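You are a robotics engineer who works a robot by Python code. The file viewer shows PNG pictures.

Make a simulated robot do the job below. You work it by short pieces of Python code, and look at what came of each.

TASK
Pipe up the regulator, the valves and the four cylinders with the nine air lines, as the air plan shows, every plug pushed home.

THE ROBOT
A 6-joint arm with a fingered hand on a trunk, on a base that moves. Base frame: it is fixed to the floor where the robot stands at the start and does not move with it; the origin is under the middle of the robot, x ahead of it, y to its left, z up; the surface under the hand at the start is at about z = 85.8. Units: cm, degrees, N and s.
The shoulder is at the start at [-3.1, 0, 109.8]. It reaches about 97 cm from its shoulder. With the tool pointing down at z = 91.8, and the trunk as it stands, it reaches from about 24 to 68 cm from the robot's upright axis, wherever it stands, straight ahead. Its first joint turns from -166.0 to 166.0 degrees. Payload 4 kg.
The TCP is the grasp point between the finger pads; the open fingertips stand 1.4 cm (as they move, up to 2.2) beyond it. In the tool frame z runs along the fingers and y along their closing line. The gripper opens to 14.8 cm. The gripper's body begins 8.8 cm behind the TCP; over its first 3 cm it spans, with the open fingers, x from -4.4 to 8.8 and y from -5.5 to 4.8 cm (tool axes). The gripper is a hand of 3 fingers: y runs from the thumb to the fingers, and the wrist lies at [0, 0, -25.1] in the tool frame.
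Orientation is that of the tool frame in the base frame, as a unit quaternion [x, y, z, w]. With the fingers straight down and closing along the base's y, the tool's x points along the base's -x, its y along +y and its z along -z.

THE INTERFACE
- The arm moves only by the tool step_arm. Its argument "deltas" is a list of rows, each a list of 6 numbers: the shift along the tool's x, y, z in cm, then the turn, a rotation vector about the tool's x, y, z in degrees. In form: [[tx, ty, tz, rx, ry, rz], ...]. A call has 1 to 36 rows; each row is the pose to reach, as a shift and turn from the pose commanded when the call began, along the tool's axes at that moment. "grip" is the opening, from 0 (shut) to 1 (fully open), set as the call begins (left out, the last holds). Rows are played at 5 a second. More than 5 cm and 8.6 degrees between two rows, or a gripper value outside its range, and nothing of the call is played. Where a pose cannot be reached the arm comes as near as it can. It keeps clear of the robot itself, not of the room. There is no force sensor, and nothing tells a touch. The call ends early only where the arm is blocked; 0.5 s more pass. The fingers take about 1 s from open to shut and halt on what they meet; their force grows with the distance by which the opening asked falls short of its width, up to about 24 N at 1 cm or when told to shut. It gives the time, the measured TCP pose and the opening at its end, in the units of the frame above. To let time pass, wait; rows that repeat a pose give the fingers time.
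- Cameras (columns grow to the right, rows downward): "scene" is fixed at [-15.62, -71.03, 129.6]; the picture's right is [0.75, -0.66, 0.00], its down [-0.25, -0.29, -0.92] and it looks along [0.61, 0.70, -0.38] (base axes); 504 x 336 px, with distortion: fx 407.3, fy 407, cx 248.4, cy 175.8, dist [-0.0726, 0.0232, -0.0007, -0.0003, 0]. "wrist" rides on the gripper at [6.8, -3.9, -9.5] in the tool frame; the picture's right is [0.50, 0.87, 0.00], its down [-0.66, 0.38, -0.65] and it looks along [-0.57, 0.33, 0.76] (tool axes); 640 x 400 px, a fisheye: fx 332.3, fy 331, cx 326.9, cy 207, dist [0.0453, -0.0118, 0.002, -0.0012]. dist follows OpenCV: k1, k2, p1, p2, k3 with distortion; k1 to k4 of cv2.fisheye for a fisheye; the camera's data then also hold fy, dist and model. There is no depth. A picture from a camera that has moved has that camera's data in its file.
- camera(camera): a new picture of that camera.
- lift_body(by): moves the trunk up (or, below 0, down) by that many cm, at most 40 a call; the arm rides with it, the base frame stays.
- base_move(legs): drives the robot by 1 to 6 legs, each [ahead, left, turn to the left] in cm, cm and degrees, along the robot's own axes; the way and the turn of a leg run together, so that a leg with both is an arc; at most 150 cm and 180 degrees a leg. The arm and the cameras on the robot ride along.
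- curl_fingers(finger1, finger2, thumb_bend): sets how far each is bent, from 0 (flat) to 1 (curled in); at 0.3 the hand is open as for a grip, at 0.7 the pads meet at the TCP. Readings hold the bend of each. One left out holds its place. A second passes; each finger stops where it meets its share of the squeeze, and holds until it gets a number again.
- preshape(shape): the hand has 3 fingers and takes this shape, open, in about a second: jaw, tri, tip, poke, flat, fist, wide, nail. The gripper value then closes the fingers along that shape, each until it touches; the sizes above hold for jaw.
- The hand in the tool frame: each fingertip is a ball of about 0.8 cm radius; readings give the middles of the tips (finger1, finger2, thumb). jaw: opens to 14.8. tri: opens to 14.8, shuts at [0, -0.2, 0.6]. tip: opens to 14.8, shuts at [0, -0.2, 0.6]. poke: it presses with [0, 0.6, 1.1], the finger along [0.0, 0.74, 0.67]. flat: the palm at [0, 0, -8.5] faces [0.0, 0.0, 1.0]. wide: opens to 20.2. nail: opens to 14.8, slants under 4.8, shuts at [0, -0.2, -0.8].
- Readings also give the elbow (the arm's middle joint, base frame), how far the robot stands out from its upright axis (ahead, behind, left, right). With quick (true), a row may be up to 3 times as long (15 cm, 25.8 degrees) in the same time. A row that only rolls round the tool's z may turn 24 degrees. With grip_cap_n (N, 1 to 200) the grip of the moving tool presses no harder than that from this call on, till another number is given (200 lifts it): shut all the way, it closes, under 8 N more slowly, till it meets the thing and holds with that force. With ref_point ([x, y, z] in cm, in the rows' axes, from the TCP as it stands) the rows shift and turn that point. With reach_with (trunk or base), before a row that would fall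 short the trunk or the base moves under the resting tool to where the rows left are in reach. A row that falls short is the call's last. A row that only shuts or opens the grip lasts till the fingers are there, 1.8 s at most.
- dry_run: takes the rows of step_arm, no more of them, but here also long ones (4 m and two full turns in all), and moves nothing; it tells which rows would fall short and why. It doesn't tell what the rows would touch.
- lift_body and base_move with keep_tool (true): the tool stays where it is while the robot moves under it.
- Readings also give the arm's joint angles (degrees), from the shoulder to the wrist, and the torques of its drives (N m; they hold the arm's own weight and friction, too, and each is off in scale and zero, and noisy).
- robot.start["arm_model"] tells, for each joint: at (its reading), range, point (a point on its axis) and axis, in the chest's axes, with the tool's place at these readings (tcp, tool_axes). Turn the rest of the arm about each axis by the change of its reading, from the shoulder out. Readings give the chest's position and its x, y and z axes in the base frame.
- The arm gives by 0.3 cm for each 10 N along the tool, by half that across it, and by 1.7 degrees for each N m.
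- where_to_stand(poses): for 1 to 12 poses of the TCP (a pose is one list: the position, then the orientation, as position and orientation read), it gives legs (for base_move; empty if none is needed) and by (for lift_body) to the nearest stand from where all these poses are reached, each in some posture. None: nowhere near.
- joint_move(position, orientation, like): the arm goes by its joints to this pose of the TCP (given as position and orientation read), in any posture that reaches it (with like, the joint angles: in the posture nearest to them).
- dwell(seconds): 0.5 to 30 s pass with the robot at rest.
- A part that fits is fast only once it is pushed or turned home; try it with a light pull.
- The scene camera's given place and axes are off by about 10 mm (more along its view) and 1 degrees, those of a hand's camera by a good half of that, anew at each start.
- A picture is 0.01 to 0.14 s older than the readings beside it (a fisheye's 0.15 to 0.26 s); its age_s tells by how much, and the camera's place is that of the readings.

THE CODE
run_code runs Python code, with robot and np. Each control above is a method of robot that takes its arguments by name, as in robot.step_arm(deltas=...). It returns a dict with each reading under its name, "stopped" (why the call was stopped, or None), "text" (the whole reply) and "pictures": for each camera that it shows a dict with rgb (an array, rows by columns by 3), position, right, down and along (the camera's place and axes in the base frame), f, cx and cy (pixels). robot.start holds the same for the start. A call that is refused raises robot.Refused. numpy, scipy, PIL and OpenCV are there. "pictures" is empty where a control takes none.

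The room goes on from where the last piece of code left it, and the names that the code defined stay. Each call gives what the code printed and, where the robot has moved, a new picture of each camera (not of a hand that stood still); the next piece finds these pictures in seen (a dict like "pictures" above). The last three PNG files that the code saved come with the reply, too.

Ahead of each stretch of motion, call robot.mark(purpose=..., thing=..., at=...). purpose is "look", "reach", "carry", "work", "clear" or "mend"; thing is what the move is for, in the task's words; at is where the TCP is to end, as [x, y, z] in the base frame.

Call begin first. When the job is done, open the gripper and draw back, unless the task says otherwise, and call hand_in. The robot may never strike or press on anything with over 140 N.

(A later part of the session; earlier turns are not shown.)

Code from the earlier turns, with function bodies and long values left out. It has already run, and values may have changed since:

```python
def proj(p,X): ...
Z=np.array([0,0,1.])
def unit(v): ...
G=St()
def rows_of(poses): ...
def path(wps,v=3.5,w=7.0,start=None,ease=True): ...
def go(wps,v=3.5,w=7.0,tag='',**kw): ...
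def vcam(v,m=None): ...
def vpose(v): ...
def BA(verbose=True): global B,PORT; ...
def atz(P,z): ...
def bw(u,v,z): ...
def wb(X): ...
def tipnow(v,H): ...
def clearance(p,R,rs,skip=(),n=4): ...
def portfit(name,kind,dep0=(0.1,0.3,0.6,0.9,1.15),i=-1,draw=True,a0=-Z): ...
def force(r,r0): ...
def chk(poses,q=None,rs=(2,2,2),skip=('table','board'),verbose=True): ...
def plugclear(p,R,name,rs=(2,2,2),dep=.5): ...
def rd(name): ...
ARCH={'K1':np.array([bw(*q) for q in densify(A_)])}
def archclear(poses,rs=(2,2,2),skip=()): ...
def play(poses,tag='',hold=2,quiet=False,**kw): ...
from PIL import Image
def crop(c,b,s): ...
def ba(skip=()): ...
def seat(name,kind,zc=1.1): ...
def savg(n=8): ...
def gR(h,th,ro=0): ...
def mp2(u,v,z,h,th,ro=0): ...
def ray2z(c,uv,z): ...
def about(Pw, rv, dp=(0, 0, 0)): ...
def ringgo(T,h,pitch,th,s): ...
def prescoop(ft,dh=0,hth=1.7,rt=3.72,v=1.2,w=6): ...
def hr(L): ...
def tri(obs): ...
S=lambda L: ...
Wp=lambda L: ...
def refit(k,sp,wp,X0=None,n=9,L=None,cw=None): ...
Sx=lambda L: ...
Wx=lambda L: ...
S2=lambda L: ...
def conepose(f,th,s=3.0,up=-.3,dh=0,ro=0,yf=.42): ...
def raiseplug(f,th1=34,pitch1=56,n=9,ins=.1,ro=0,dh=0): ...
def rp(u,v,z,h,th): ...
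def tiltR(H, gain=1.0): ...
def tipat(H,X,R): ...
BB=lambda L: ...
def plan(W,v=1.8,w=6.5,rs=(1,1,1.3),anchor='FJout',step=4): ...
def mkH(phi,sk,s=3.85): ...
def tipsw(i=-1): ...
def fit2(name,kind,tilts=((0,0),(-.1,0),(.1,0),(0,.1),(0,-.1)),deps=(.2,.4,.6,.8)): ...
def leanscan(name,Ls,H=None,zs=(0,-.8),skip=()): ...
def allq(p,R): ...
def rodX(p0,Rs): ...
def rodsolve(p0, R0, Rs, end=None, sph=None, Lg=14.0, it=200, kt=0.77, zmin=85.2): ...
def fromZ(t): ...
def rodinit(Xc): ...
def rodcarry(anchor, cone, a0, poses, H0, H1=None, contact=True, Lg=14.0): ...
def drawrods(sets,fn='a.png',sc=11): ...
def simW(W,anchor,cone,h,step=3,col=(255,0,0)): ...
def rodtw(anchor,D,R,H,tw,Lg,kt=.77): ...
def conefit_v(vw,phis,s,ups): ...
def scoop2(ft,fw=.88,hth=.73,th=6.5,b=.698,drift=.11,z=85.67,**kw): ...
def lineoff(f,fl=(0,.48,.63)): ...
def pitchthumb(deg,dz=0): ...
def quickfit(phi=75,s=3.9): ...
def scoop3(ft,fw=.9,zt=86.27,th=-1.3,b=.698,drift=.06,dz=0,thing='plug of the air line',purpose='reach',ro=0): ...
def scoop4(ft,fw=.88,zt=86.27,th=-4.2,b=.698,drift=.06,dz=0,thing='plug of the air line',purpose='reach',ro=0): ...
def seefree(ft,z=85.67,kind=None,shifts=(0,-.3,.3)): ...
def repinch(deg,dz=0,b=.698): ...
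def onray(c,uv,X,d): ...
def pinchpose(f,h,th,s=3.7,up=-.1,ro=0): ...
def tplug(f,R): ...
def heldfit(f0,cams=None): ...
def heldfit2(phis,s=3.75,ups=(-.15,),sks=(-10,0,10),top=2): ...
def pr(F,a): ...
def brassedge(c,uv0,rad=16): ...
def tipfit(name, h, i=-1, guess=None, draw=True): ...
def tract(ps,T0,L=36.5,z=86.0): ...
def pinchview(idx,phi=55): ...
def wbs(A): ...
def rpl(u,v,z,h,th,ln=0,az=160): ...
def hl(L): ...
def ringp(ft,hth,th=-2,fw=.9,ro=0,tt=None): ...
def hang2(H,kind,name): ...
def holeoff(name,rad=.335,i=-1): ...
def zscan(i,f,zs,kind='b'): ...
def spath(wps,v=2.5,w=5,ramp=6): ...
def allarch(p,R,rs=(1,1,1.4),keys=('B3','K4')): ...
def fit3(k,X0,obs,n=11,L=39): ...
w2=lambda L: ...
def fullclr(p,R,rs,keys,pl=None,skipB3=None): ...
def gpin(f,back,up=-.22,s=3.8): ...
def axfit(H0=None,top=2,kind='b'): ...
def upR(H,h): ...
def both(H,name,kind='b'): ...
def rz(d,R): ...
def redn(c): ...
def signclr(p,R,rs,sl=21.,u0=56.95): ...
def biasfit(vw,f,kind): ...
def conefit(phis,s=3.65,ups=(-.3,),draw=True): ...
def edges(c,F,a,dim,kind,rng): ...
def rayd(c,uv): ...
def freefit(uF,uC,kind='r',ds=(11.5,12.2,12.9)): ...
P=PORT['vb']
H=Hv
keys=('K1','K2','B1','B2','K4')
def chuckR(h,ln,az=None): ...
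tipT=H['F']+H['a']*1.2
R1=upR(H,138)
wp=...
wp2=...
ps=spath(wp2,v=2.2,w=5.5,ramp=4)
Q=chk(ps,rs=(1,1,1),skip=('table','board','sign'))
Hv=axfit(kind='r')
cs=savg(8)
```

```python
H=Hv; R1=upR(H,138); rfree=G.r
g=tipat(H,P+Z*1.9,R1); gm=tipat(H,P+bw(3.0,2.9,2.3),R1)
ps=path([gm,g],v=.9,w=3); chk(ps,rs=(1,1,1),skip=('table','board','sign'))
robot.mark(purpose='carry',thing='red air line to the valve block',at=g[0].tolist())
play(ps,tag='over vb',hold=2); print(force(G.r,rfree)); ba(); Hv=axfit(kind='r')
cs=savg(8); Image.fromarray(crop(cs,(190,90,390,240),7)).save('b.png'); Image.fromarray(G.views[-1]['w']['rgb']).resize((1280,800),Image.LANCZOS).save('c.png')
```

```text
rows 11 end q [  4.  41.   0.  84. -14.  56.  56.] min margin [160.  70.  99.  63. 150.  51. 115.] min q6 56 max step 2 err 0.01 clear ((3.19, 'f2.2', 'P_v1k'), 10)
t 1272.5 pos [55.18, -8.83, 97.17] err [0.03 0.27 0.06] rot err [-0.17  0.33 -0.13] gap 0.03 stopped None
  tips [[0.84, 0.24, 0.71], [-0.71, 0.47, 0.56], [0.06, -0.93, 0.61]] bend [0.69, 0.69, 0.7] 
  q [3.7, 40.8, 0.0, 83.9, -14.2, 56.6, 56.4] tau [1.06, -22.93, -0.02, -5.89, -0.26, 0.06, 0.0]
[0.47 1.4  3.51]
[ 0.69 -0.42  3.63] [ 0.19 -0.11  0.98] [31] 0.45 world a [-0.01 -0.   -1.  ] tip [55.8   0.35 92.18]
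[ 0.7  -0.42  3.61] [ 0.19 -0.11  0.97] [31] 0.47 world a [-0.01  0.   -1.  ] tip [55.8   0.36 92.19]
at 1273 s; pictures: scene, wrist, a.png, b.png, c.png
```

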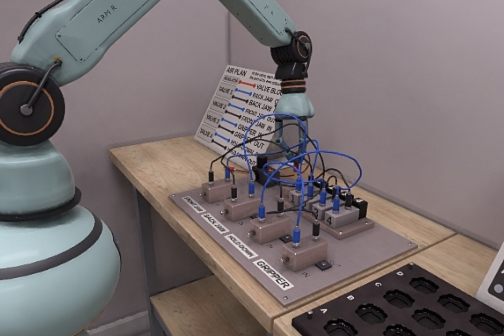

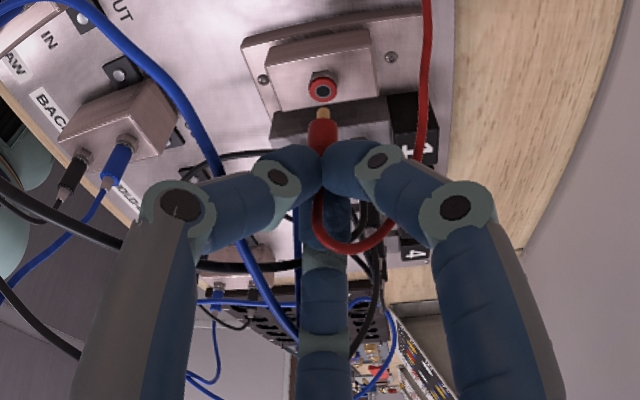

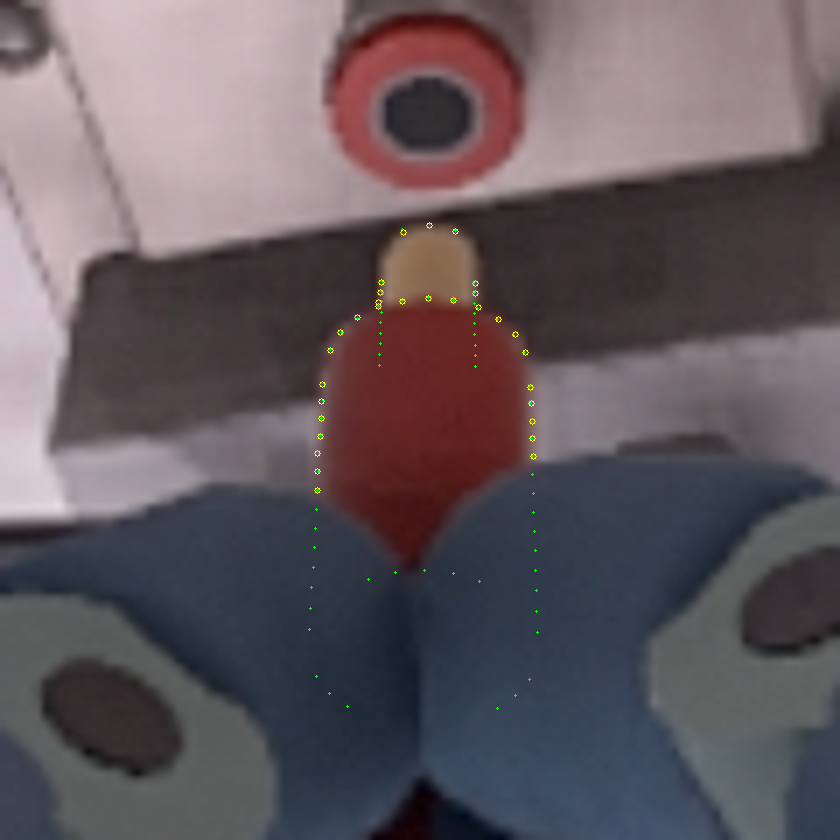

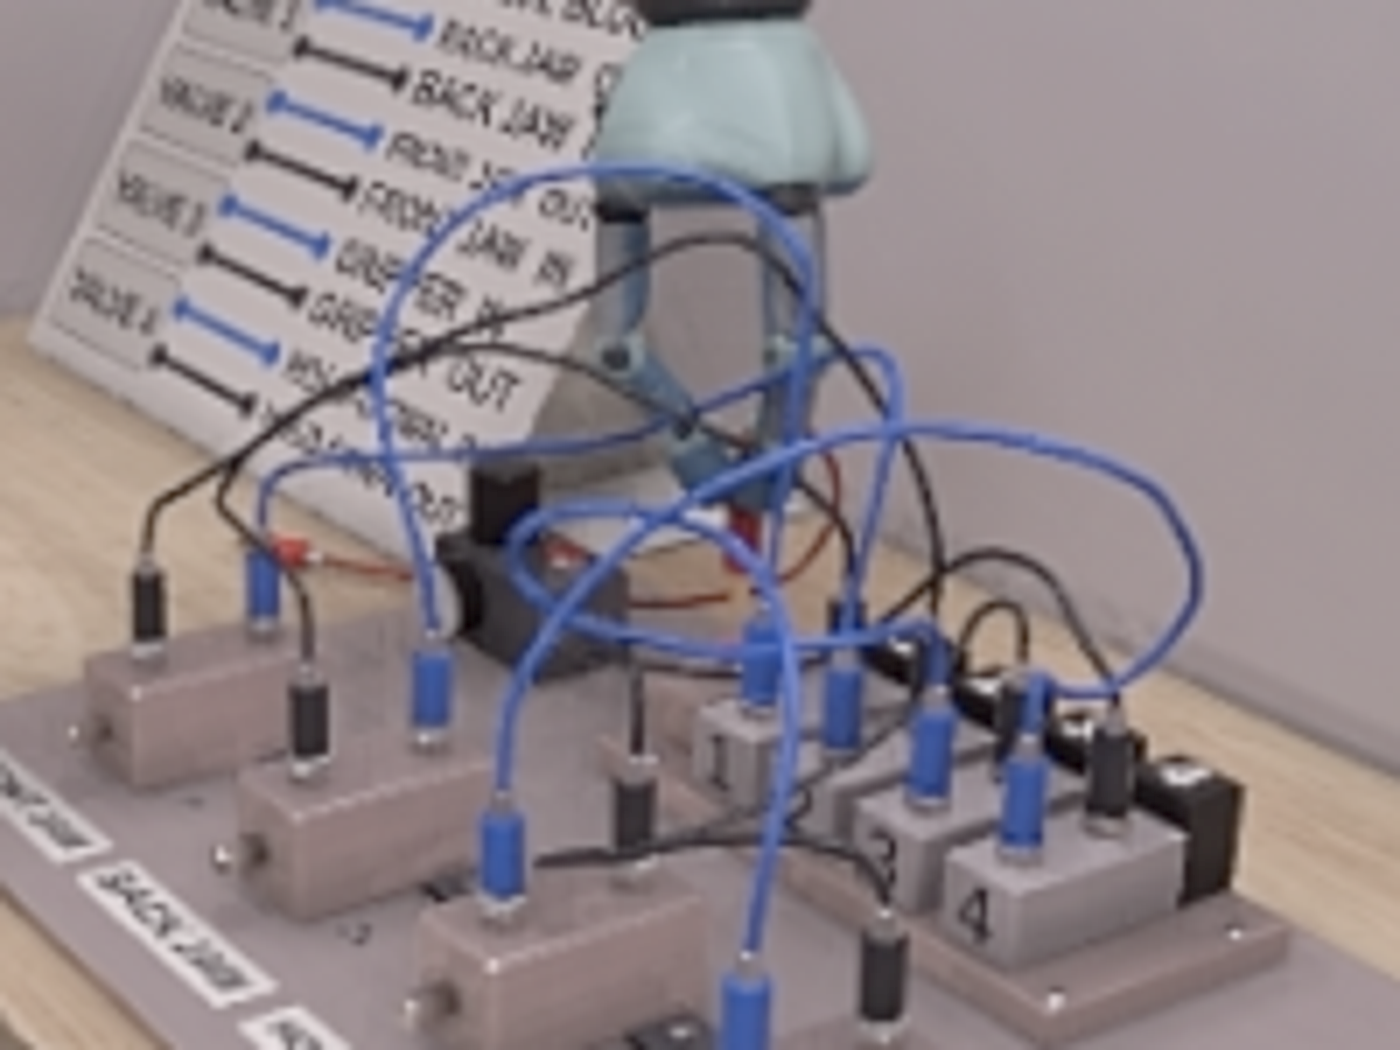

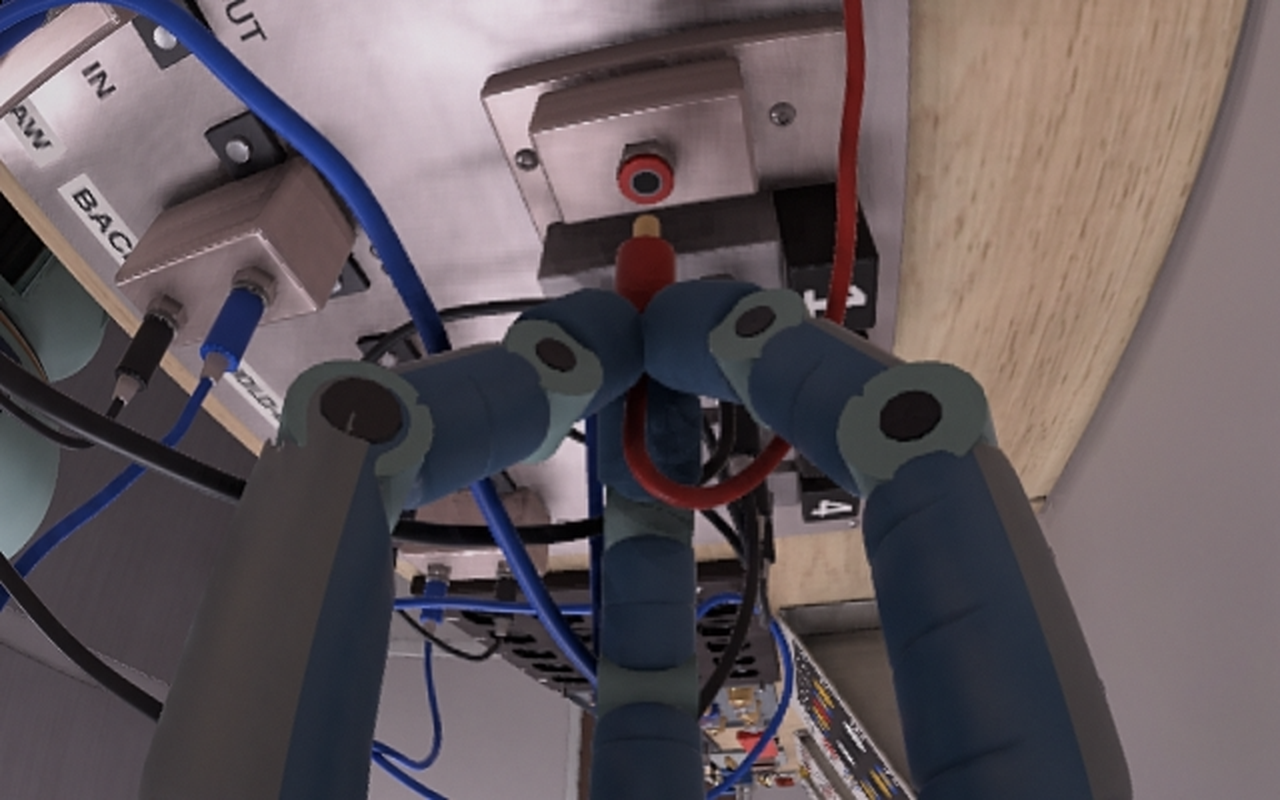

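```python
H=both(Hv,'vb','r'); print(H); 
try: o=holeoff('vb')
except Exception as e: print(e)
vw=G.views[-1]; p,R=vpose(vw); c=vcam(vw)
# length of the stem's outline as a depth check
for z in (1.5,1.7,1.9,2.1): t=tipfit('vb',z,guess=H,draw=(z==1.9))
```

```text
F [ 0.06 -0.05  2.86] a [-0.01 -0.01 -1.  ] [31, 19] 0.75 tip [ 0.05 -0.06  1.66] cone top tool [-0.03 -0.04  0.74]
{'F': array([ 0.59, -0.37,  3.88]), 'a': array([ 0.19, -0.1 ,  0.98])}
hole off [0.1  0.23 0.  ] 2 rms 0.00
tip-port [ 0.02 -0.19  1.5 ] 17 rms 0.30 f-line [ 0.45 -0.19  6.21]
tip-port [ 0.06 -0.05  1.7 ] 17 rms 0.27 f-line [ 0.45 -0.19  6.21]
tip-port [0.09 0.1  1.9 ] 17 rms 0.25 f-line [ 0.45 -0.19  6.21]
tip-port [0.13 0.24 2.1 ] 17 rms 0.35 f-line [ 0.45 -0.19  6.21]
at 1273 s; pictures: a.png, b.png
```

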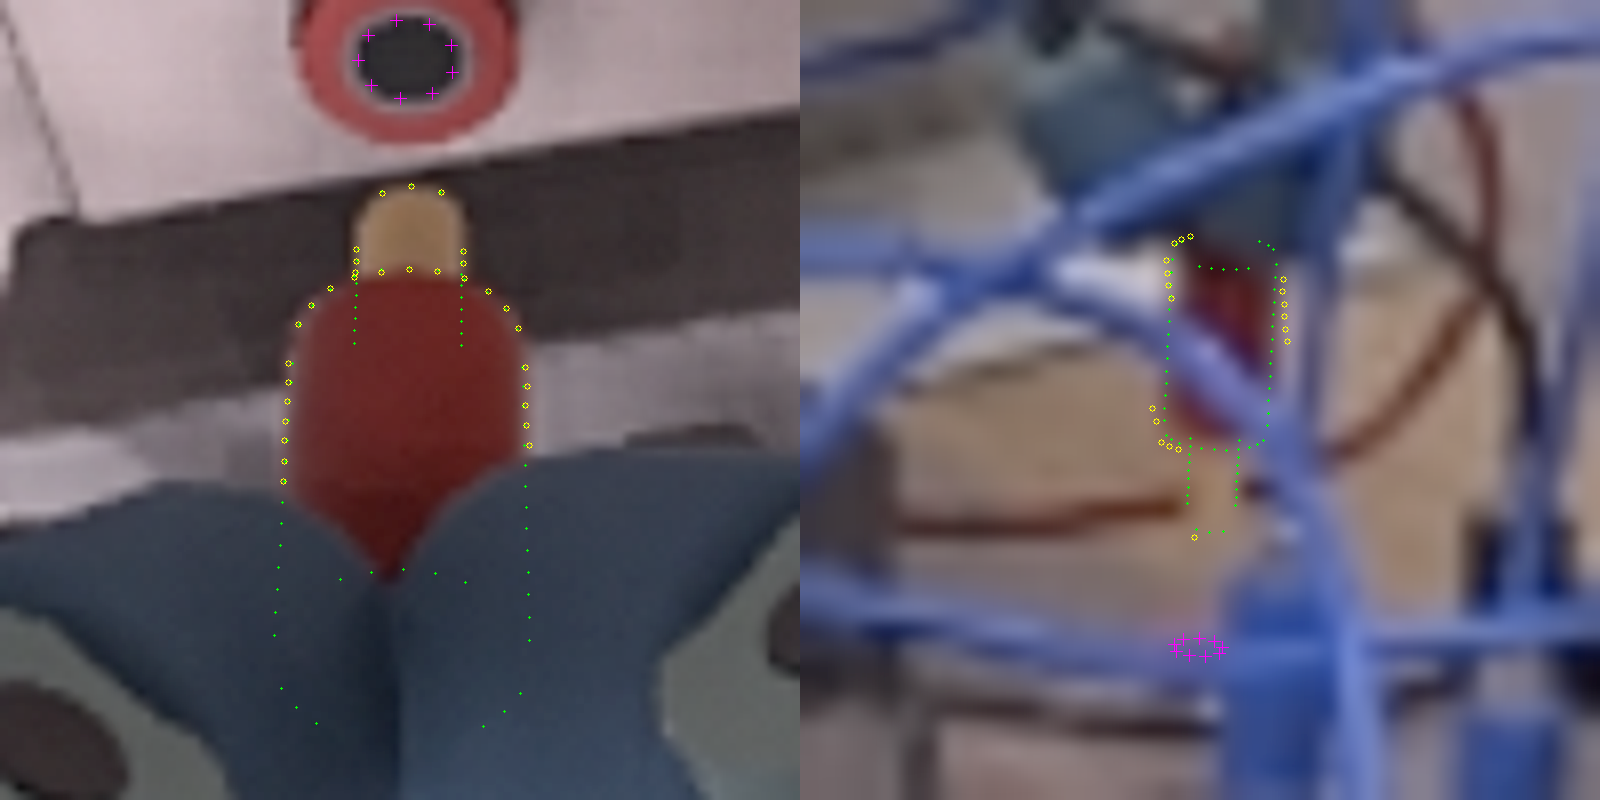

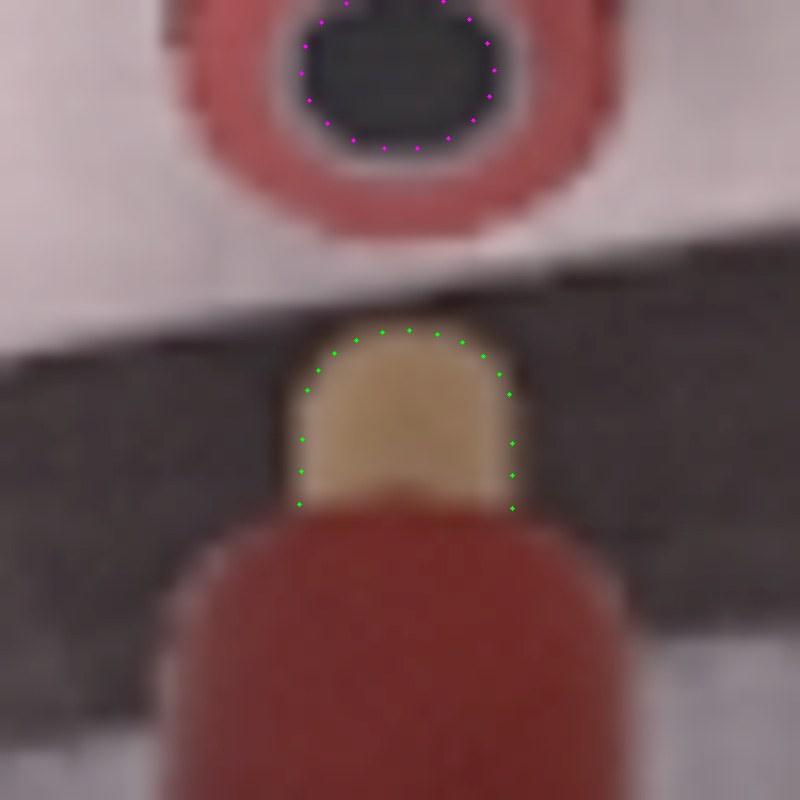

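```python
g=tipat(H,P+Z*.4,vpose(G.views[-1])[1])
go([g],v=.5,w=2.5,tag='at mouth',quiet=True); ba(); vw=G.views[-1]; T,a=tipnow(vw,H); print('model tip',wb(T-P))
for dz in (-.15,.15,0): t=tipfit('vb',(T-P)[2]+dz,guess=H,draw=(dz==0))
H1=both(H,'vb','r')
```

```text
model tip [-0.01 -0.09  0.47]
tip-port [-0.04 -0.21  0.32] 13 rms 0.48 f-line [ 0.39 -0.22  5.02]
tip-port [0.02 0.01 0.62] 14 rms 0.48 f-line [ 0.39 -0.22  5.02]
tip-port [-0.   -0.1   0.47] 14 rms 0.51 f-line [ 0.39 -0.22  5.02]
F [0.03 0.02 1.81] a [-0.   -0.01 -1.  ] [31, 21] 0.69 tip [0.02 0.   0.61] cone top tool [ 0.03 -0.08  0.59]
at 1274 s; pictures: scene, wrist, b.png, a.png
```

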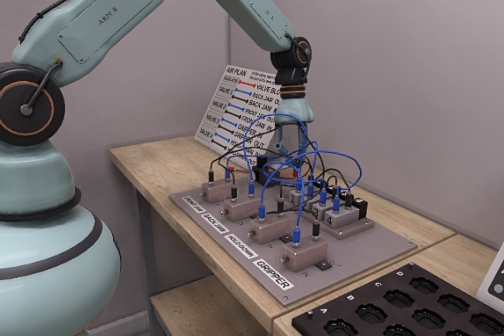

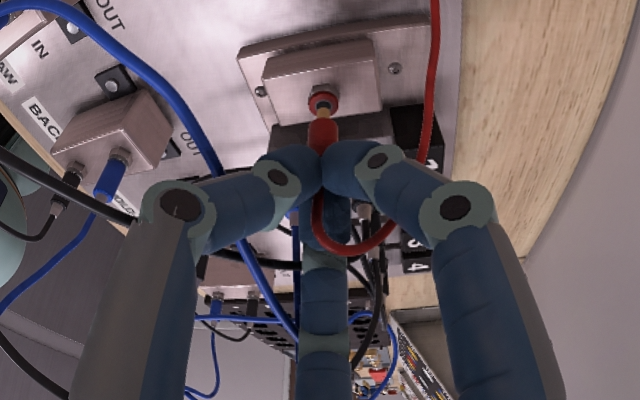

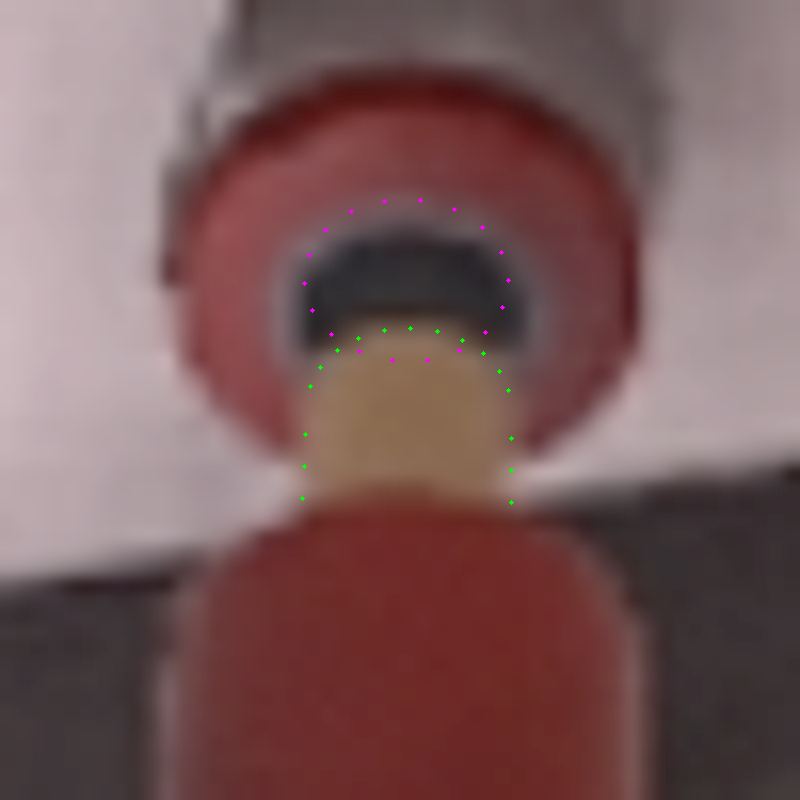

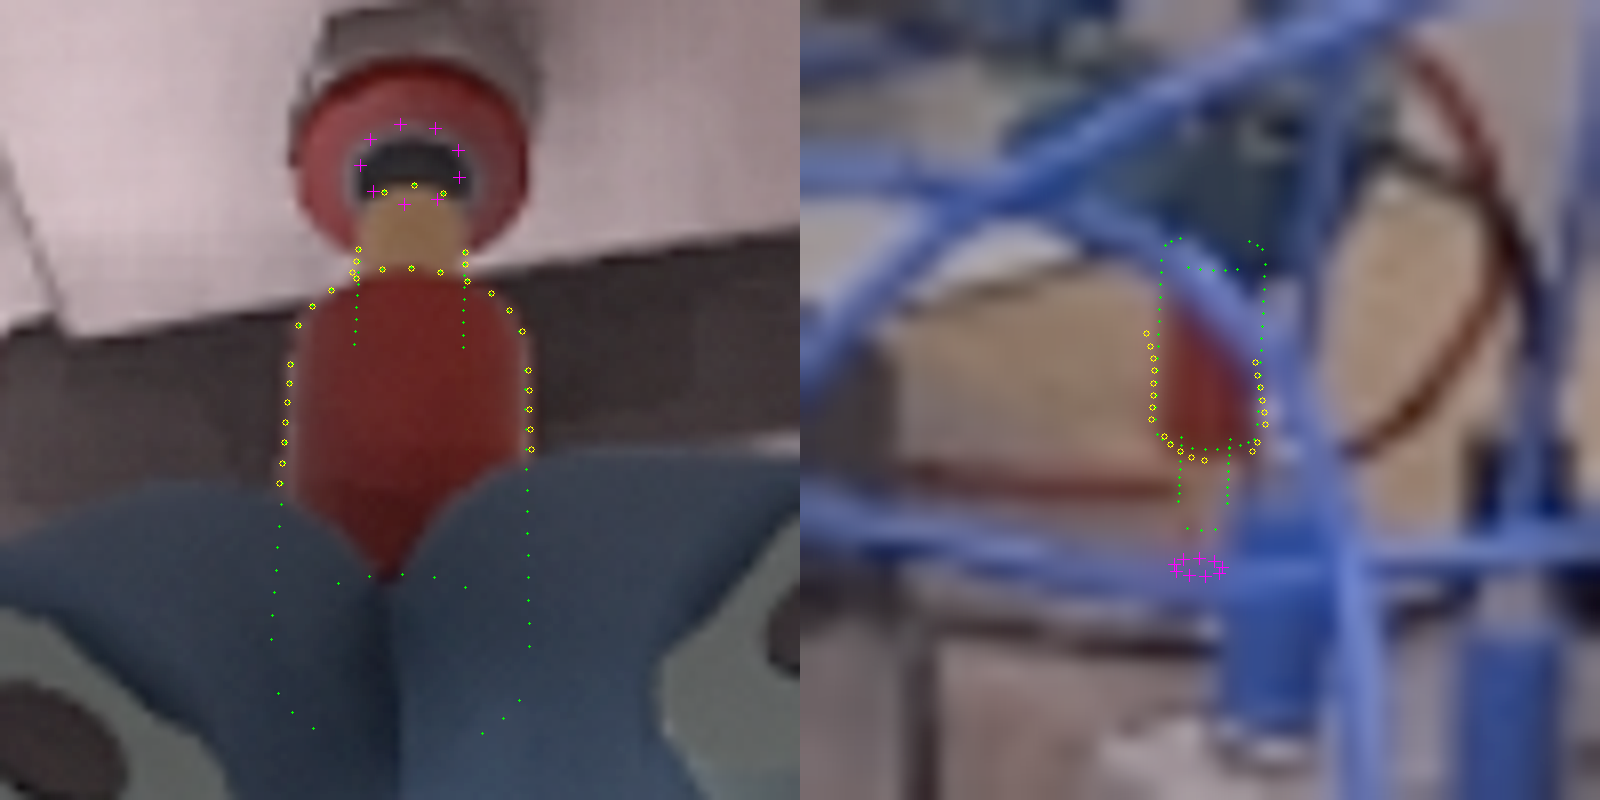

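```python
rfree=G.r
g1=(G.p+bw(-.02,-.06,-.25),G.R); g2=(g1[0]-Z*.75,g1[1])
robot.mark(purpose='work',thing='enter the red plug in the valve block',at=g2[0].tolist())
play([g1,g1]+path([g2],v=.25,ease=False,start=g1),tag='enter',quiet=True); rd('vb'); ba(['vb']); H1=both(H,'vb','r')
```

```text
cmd 4.55 TCP over port 4.74 force [-0.12  0.02  3.3 ]
F [0.01 0.04 0.96] a [-0.02 -0.12 -0.99] [24, 25] 0.55 tip [-0.01 -0.1  -0.23] cone top tool [ 0.31 -0.25  0.47]
at 1276 s; pictures: scene, wrist, a.png
```

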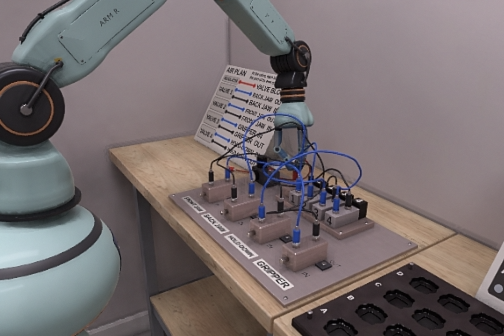

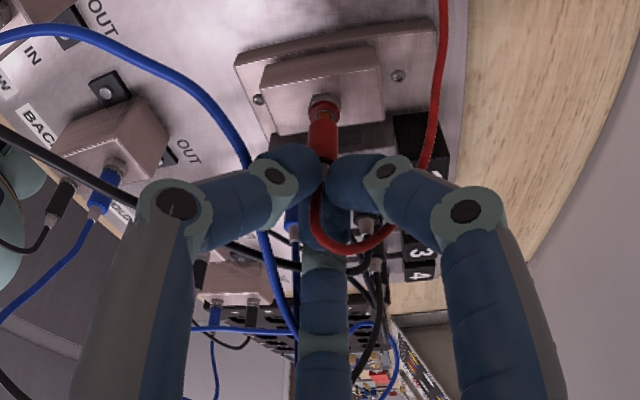

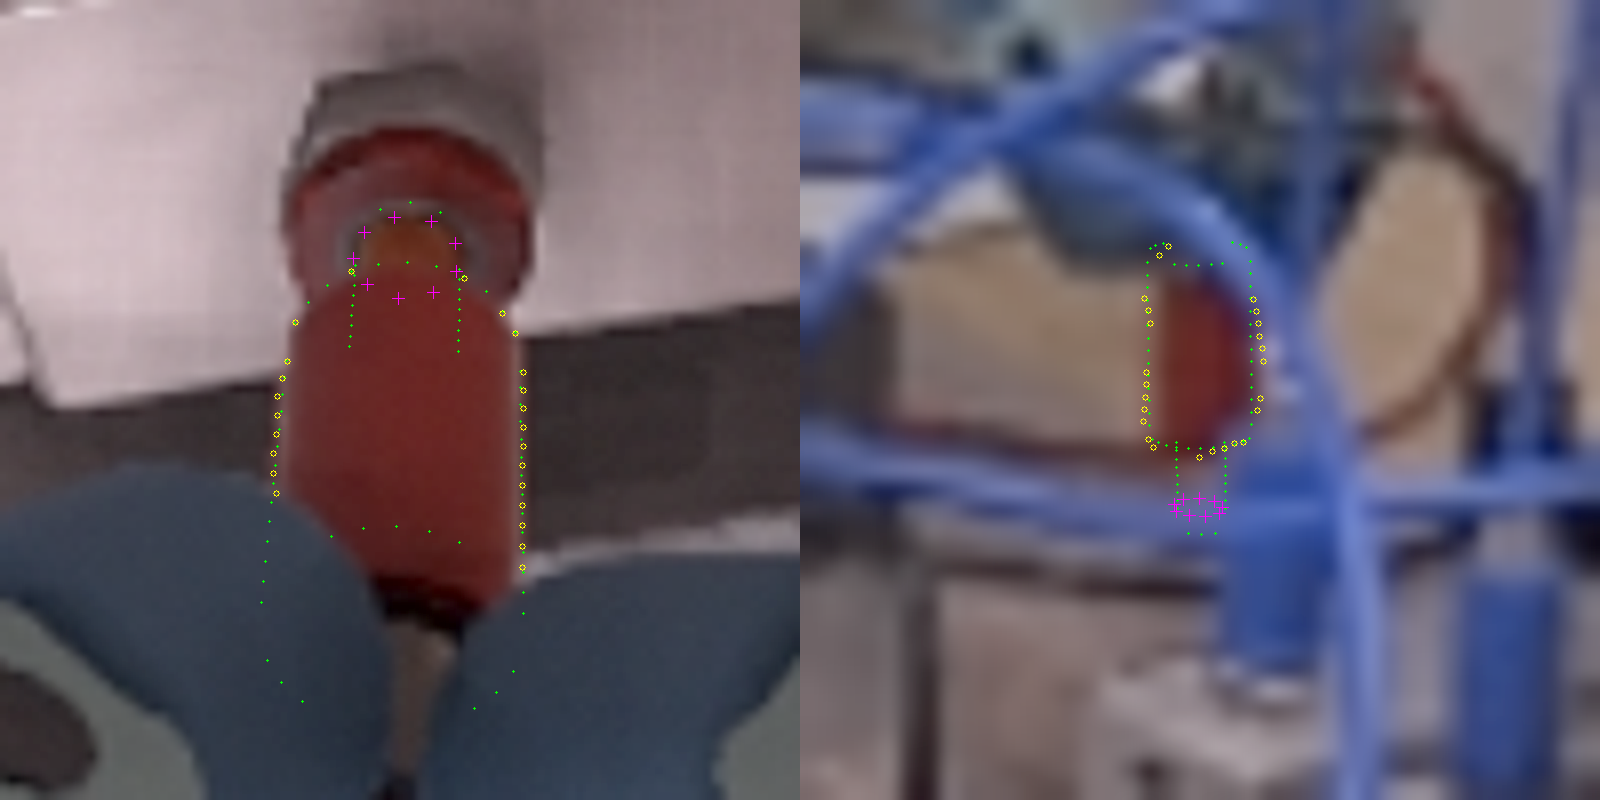

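```python
print(G.r['fingertips'],G.r['bend'],[wb(t-P) for t in tipsw()])
Image.fromarray(np.hstack([crop(vcam(G.views[i]),(275,80,385,220),7) for i in (-2,-1)])).save('b.png')
vw=G.views[-1]; c=vcam(vw); p,R=vpose(vw); print('cam',wb(c['position']-P))
# rim-to-rim length of the body as a check on tilt
for tilt in (0,.1,.2,.3):
  for dep in (0,.2,.4):
    a=unit(bw(-.02,-tilt,-1)); T=P+a*dep; F=T-a*1.2; w=c['position']-F; w=unit(w-a*(w@a))
    print(tilt,dep,np.round(proj(c,np.array([F+w*.63,F-a*2.32+w*.63,F-a*3.22+w*.25]))[:,1],1))
```

```text
[[0.53, 0.67, 0.4], [-0.83, 0.46, 0.63], [0.04, -0.98, 0.55]] [0.71, 0.69, 0.69] [array([ 0.92, -0.01,  4.26]), array([-0.15, -0.89,  4.29]), array([-0.64,  0.7 ,  4.05])]
cam [ 2.29  9.23 11.97]
0 0 [122.7 162.7 188.1]
0 0.2 [119.7 158.8 183.8]
0 0.4 [116.8 155.  179.7]
0.1 0 [119.6 154.7 179.3]
0.1 0.2 [117.  151.2 175.4]
0.1 0.4 [114.5 147.9 171.6]
0.2 0 [116.6 146.2 169.5]
0.2 0.2 [114.4 143.2 166.1]
0.2 0.4 [112.3 140.4 162.8]
0.3 0 [113.7 137.6 159.1]
0.3 0.2 [112.  135.2 156.2]
0.3 0.4 [110.3 132.9 153.5]
at 1276 s; pictures: b.png
```

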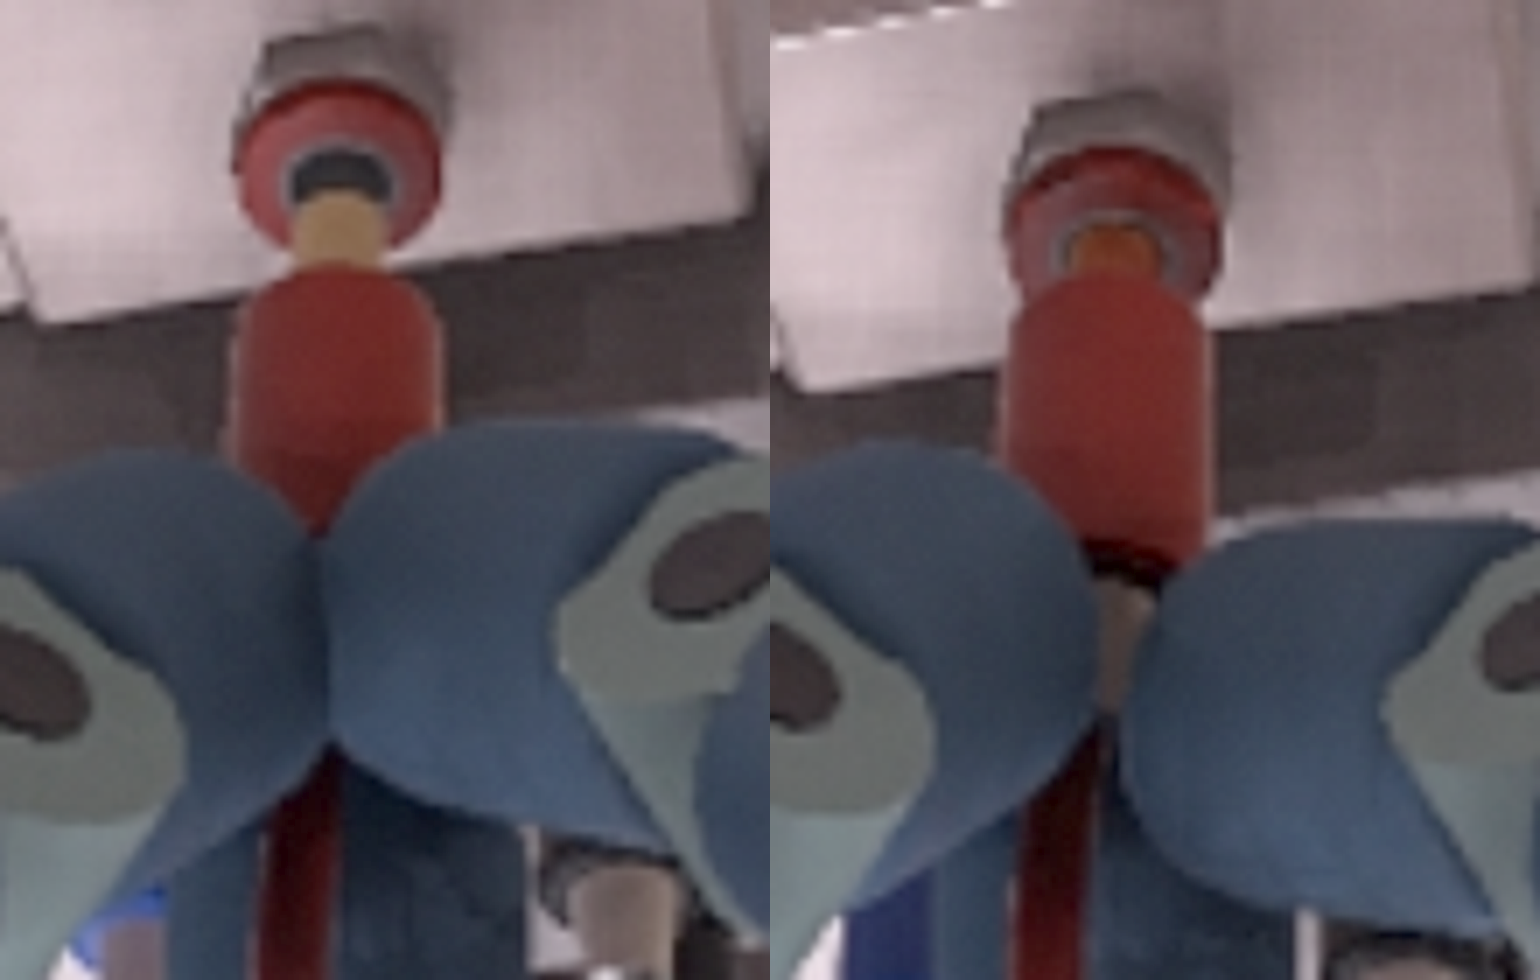

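```python
C=P+Z*4.15; Rc=chuckR(139,6); p,R=vpose(G.views[-1]); dR=Rc*R.inv()
g3=(C+dR.apply(G.p-C)-Z*.5,dR*G.R); print(wb(g3[0]-P))
play(path([g3],v=.2,w=1.8,ease=False),tag='enter2',quiet=True); rd('vb'); ba(['vb']); print(G.r['fingertips'],[wb(t-P) for t in tipsw()])
def rims(name,tilts=(-.1,0,.1),deps=(.2,.4,.6,.8)):
    P=PORT[name]; c=vcam(G.views[-1]); w0=unit(atz(c['position']-P,0))
    for tilt in tilts:
        o=[]
        for dep in deps:
            a=unit(-Z-w0*tilt); T=P+a*dep; F=T-a*1.2; w=c['position']-F; w=unit(w-a*(w@a)); o.append((dep,np.round(proj(c,np.array([P+w*.65,F+w*.63,F-a*2.32+w*.63,F-a*3.22+w*.25]))[:,1],1).tolist()))
        print(tilt,o)
rims('vb'); Image.fromarray(np.hstack([crop(vcam(G.views[i]),(275,80,385,220),7) for i in (-2,-1)])).save('b.png')
```

```text
[ 0.1  -0.1   4.04]
  cmd 4.05 TCP over port 4.34 force [-0.3  -0.26  7.85]
[[0.47, 0.71, 0.5], [-0.74, 0.5, 0.69], [0.04, -0.98, 0.55]] [array([ 0.92, -0.2 ,  3.73]), array([-0.04, -0.99,  3.63]), array([-0.64,  0.58,  3.63])]
-0.1 [(0.2, [118.1, 132.9, 173.3, 198.7]), (0.4, [118.1, 129.9, 169.4, 194.4]), (0.6, [118.1, 126.9, 165.6, 190.2]), (0.8, [118.1, 124.0, 161.8, 186.1])]
0 [(0.2, [117.2, 130.1, 165.6, 190.2]), (0.4, [117.2, 127.5, 162.1, 186.3]), (0.6, [117.2, 124.9, 158.7, 182.5]), (0.8, [117.2, 122.4, 155.4, 178.8])]
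0.1 [(0.2, [116.5, 127.3, 157.2, 180.6]), (0.4, [116.5, 125.1, 154.2, 177.1]), (0.6, [116.5, 123.0, 151.3, 173.8]), (0.8, [116.5, 120.9, 148.5, 170.6])]
at 1277 s; pictures: scene, wrist, b.png
```

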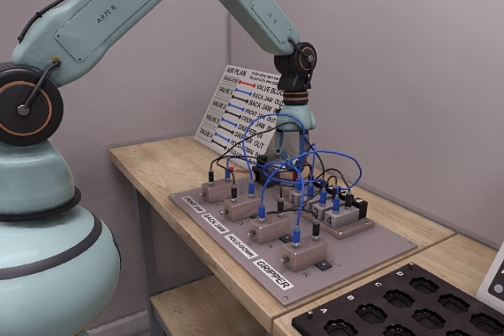

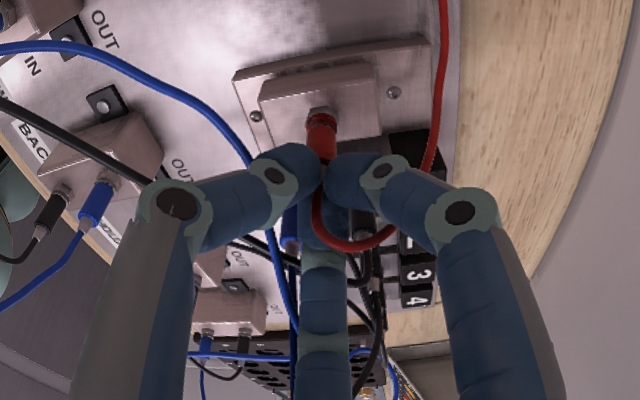

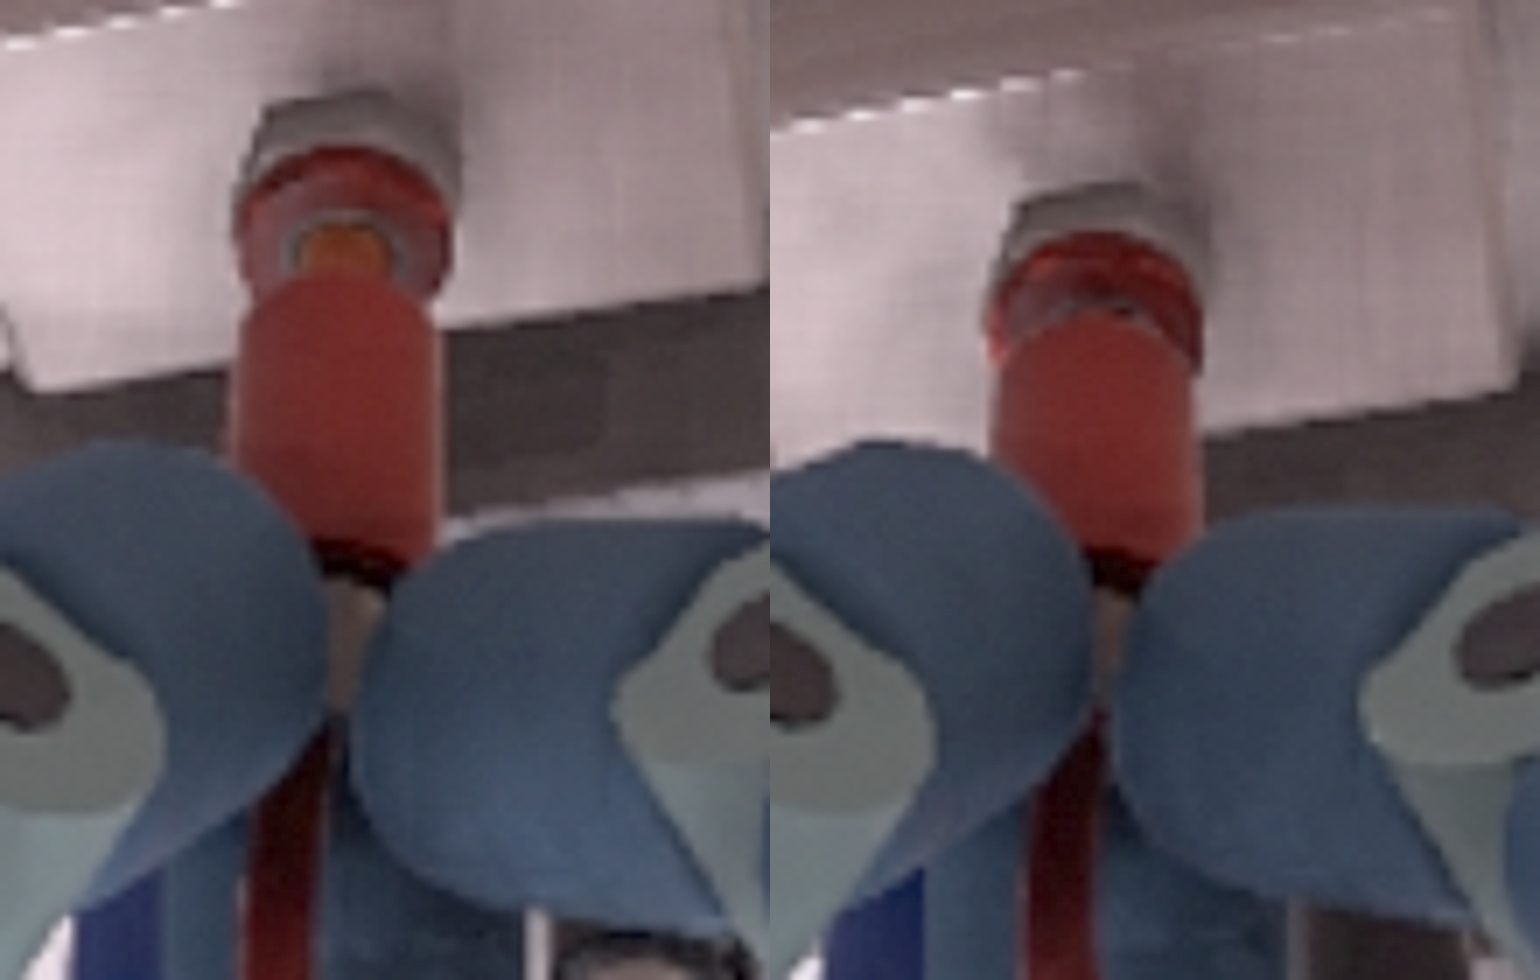

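```python
def regrip(name,Rc,zc=2.95):
    P=PORT[name]; p0,R0=vpose(G.views[-1]); off=G.p-p0; off[2]=0; dR=G.R*R0.inv()
    p1=P+Z*(zc-.6)-Rc.apply([0,0,.6]); pa=G.p+Z*.15
    print([plugclear(p1,Rc,name,dep=.6)[0]],clearance(p1,Rc,[2.15]*3,skip=('c_'+name,),n=2))
    return [(pa,G.R)]*3+path([(p1+off*.5,dR*Rc)],v=.7,w=4,start=(pa,G.R))
ps=regrip('vb',chuckR(139,5))
robot.mark(purpose='reach',thing='red plug standing in the valve block',at=ps[-1][0].tolist())
play(ps,tag='swing',grip=.17,hold=2); print(force(G.r,rfree)); ba(['vb']); fz=portfit('vb','r',dep0=(.4,.6,.8)); print('TCP-port',wb(vpose(G.views[-1])[0]-P)); rims('vb',(0,))
Image.fromarray(G.views[-1]['w']['rgb']).resize((1280,800),Image.LANCZOS).save('b.png')
```

```text
[0.51] [(0.44, 'f2.1', 'P_v1b'), (0.6, 'f2.1', 'P_v1k')]
t 1278.8 pos [54.93, -8.84, 93.35] err [-0.07  0.16  0.11] rot err [-0.26 -0.1   0.11] gap 2.45 stopped None
  tips [[1.8, 0.94, 0.63], [-1.81, 1.01, 0.57], [-0.02, -2.07, 0.55]] bend [0.63, 0.63, 0.63] 
  q [6.8, 41.8, 0.0, 88.6, -6.3, 46.5, 47.9] tau [0.99, -21.31, -0.37, -5.65, -0.09, -0.02, -0.03]
[-0.21 -0.16  2.08]
gap 0.65 axis [ 0.04 -0.03 -1.  ] tilt 2.9 at port [0.   0.02] [22] rms 0.49 sd [0.01 0.03 0.07 0.03 0.01] | tool F [ 0.1  -0.05  2.36] [0.08 0.   1.  ]
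TCP-port [-0.02  0.14  3.01]
0 [(0.2, [136.5, 151.1, 191.8, 219.0]), (0.4, [136.5, 148.1, 187.8, 214.5]), (0.6, [136.5, 145.2, 183.9, 210.1]), (0.8, [136.5, 142.4, 180.1, 205.9])]
at 1279 s; pictures: scene, wrist, a.png, b.png
```

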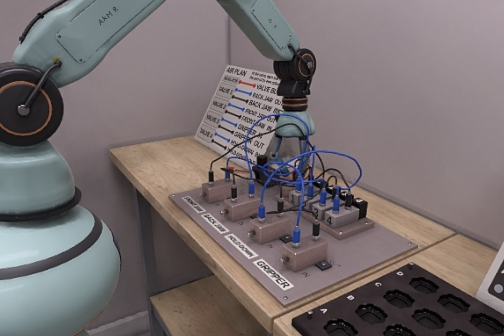

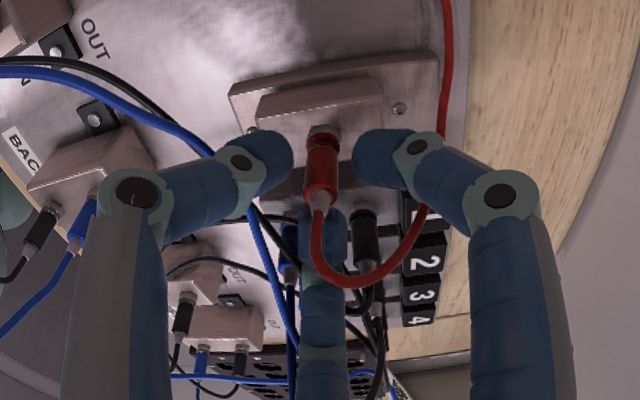

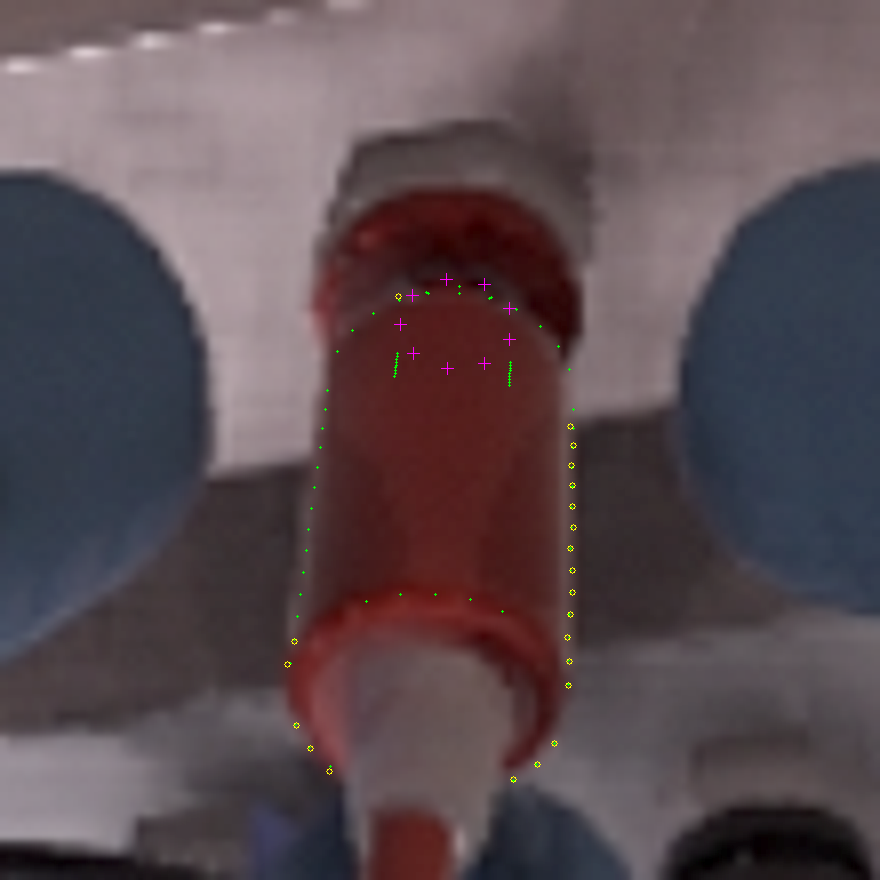

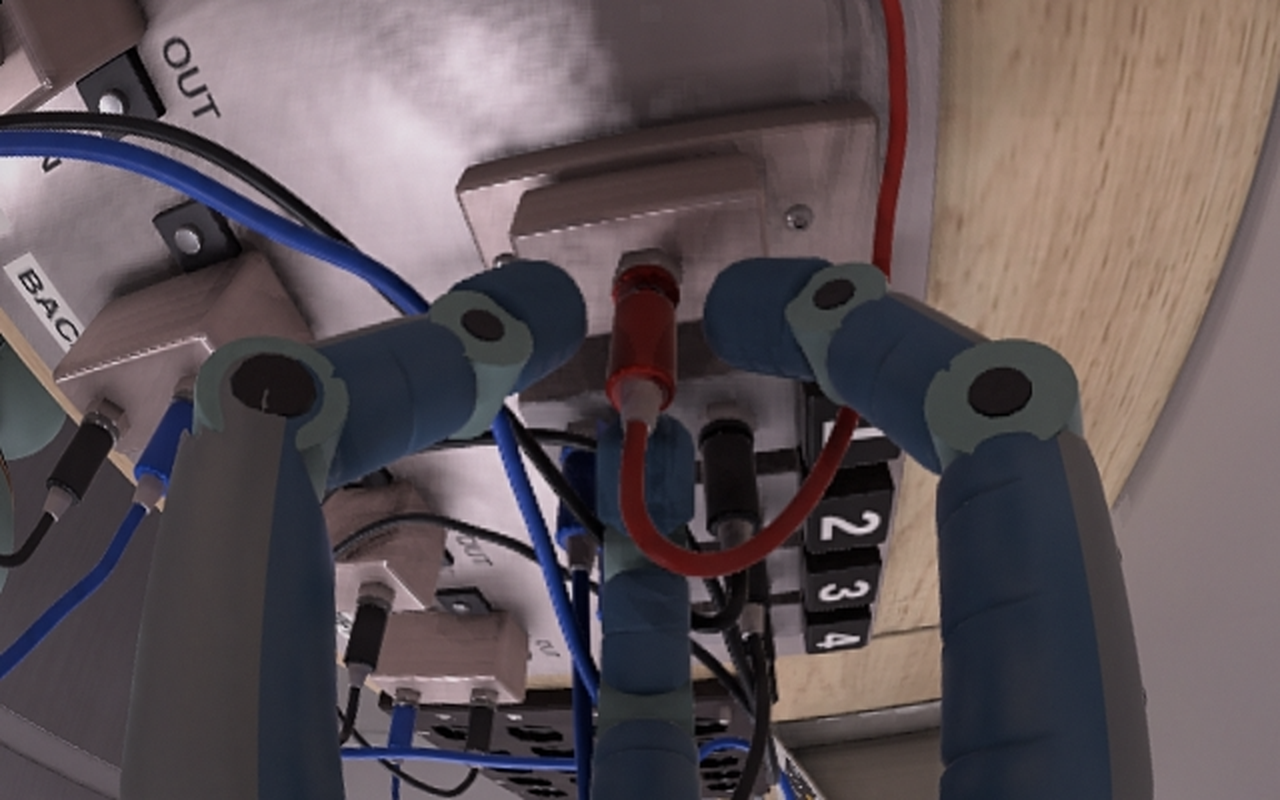

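```python
seat('vb','r')
```

```text
t 1282.7 pos [54.91, -8.73, 92.59] err [0.03 0.2  1.2 ] rot err [-0.12 -0.17  0.  ] gap 0.52 stopped None
  tips [[0.9, 0.6, 0.67], [-1.03, 0.65, 0.64], [0.02, -0.94, 0.4]] bend [0.69, 0.68, 0.68] 
  q [6.9, 42.7, 0.0, 88.6, -6.2, 45.5, 47.7] tau [0.94, -5.74, -0.03, 1.94, 0.25, 0.0, -0.02]
  cmd 1.10 TCP over port 2.30 force [ 0.58  0.41 27.32]
  cmd 2.92 TCP over port 2.57 force [  0.62  -1.21 -11.18]
at 1284 s; pictures: scene, wrist, a.png, b.png
```

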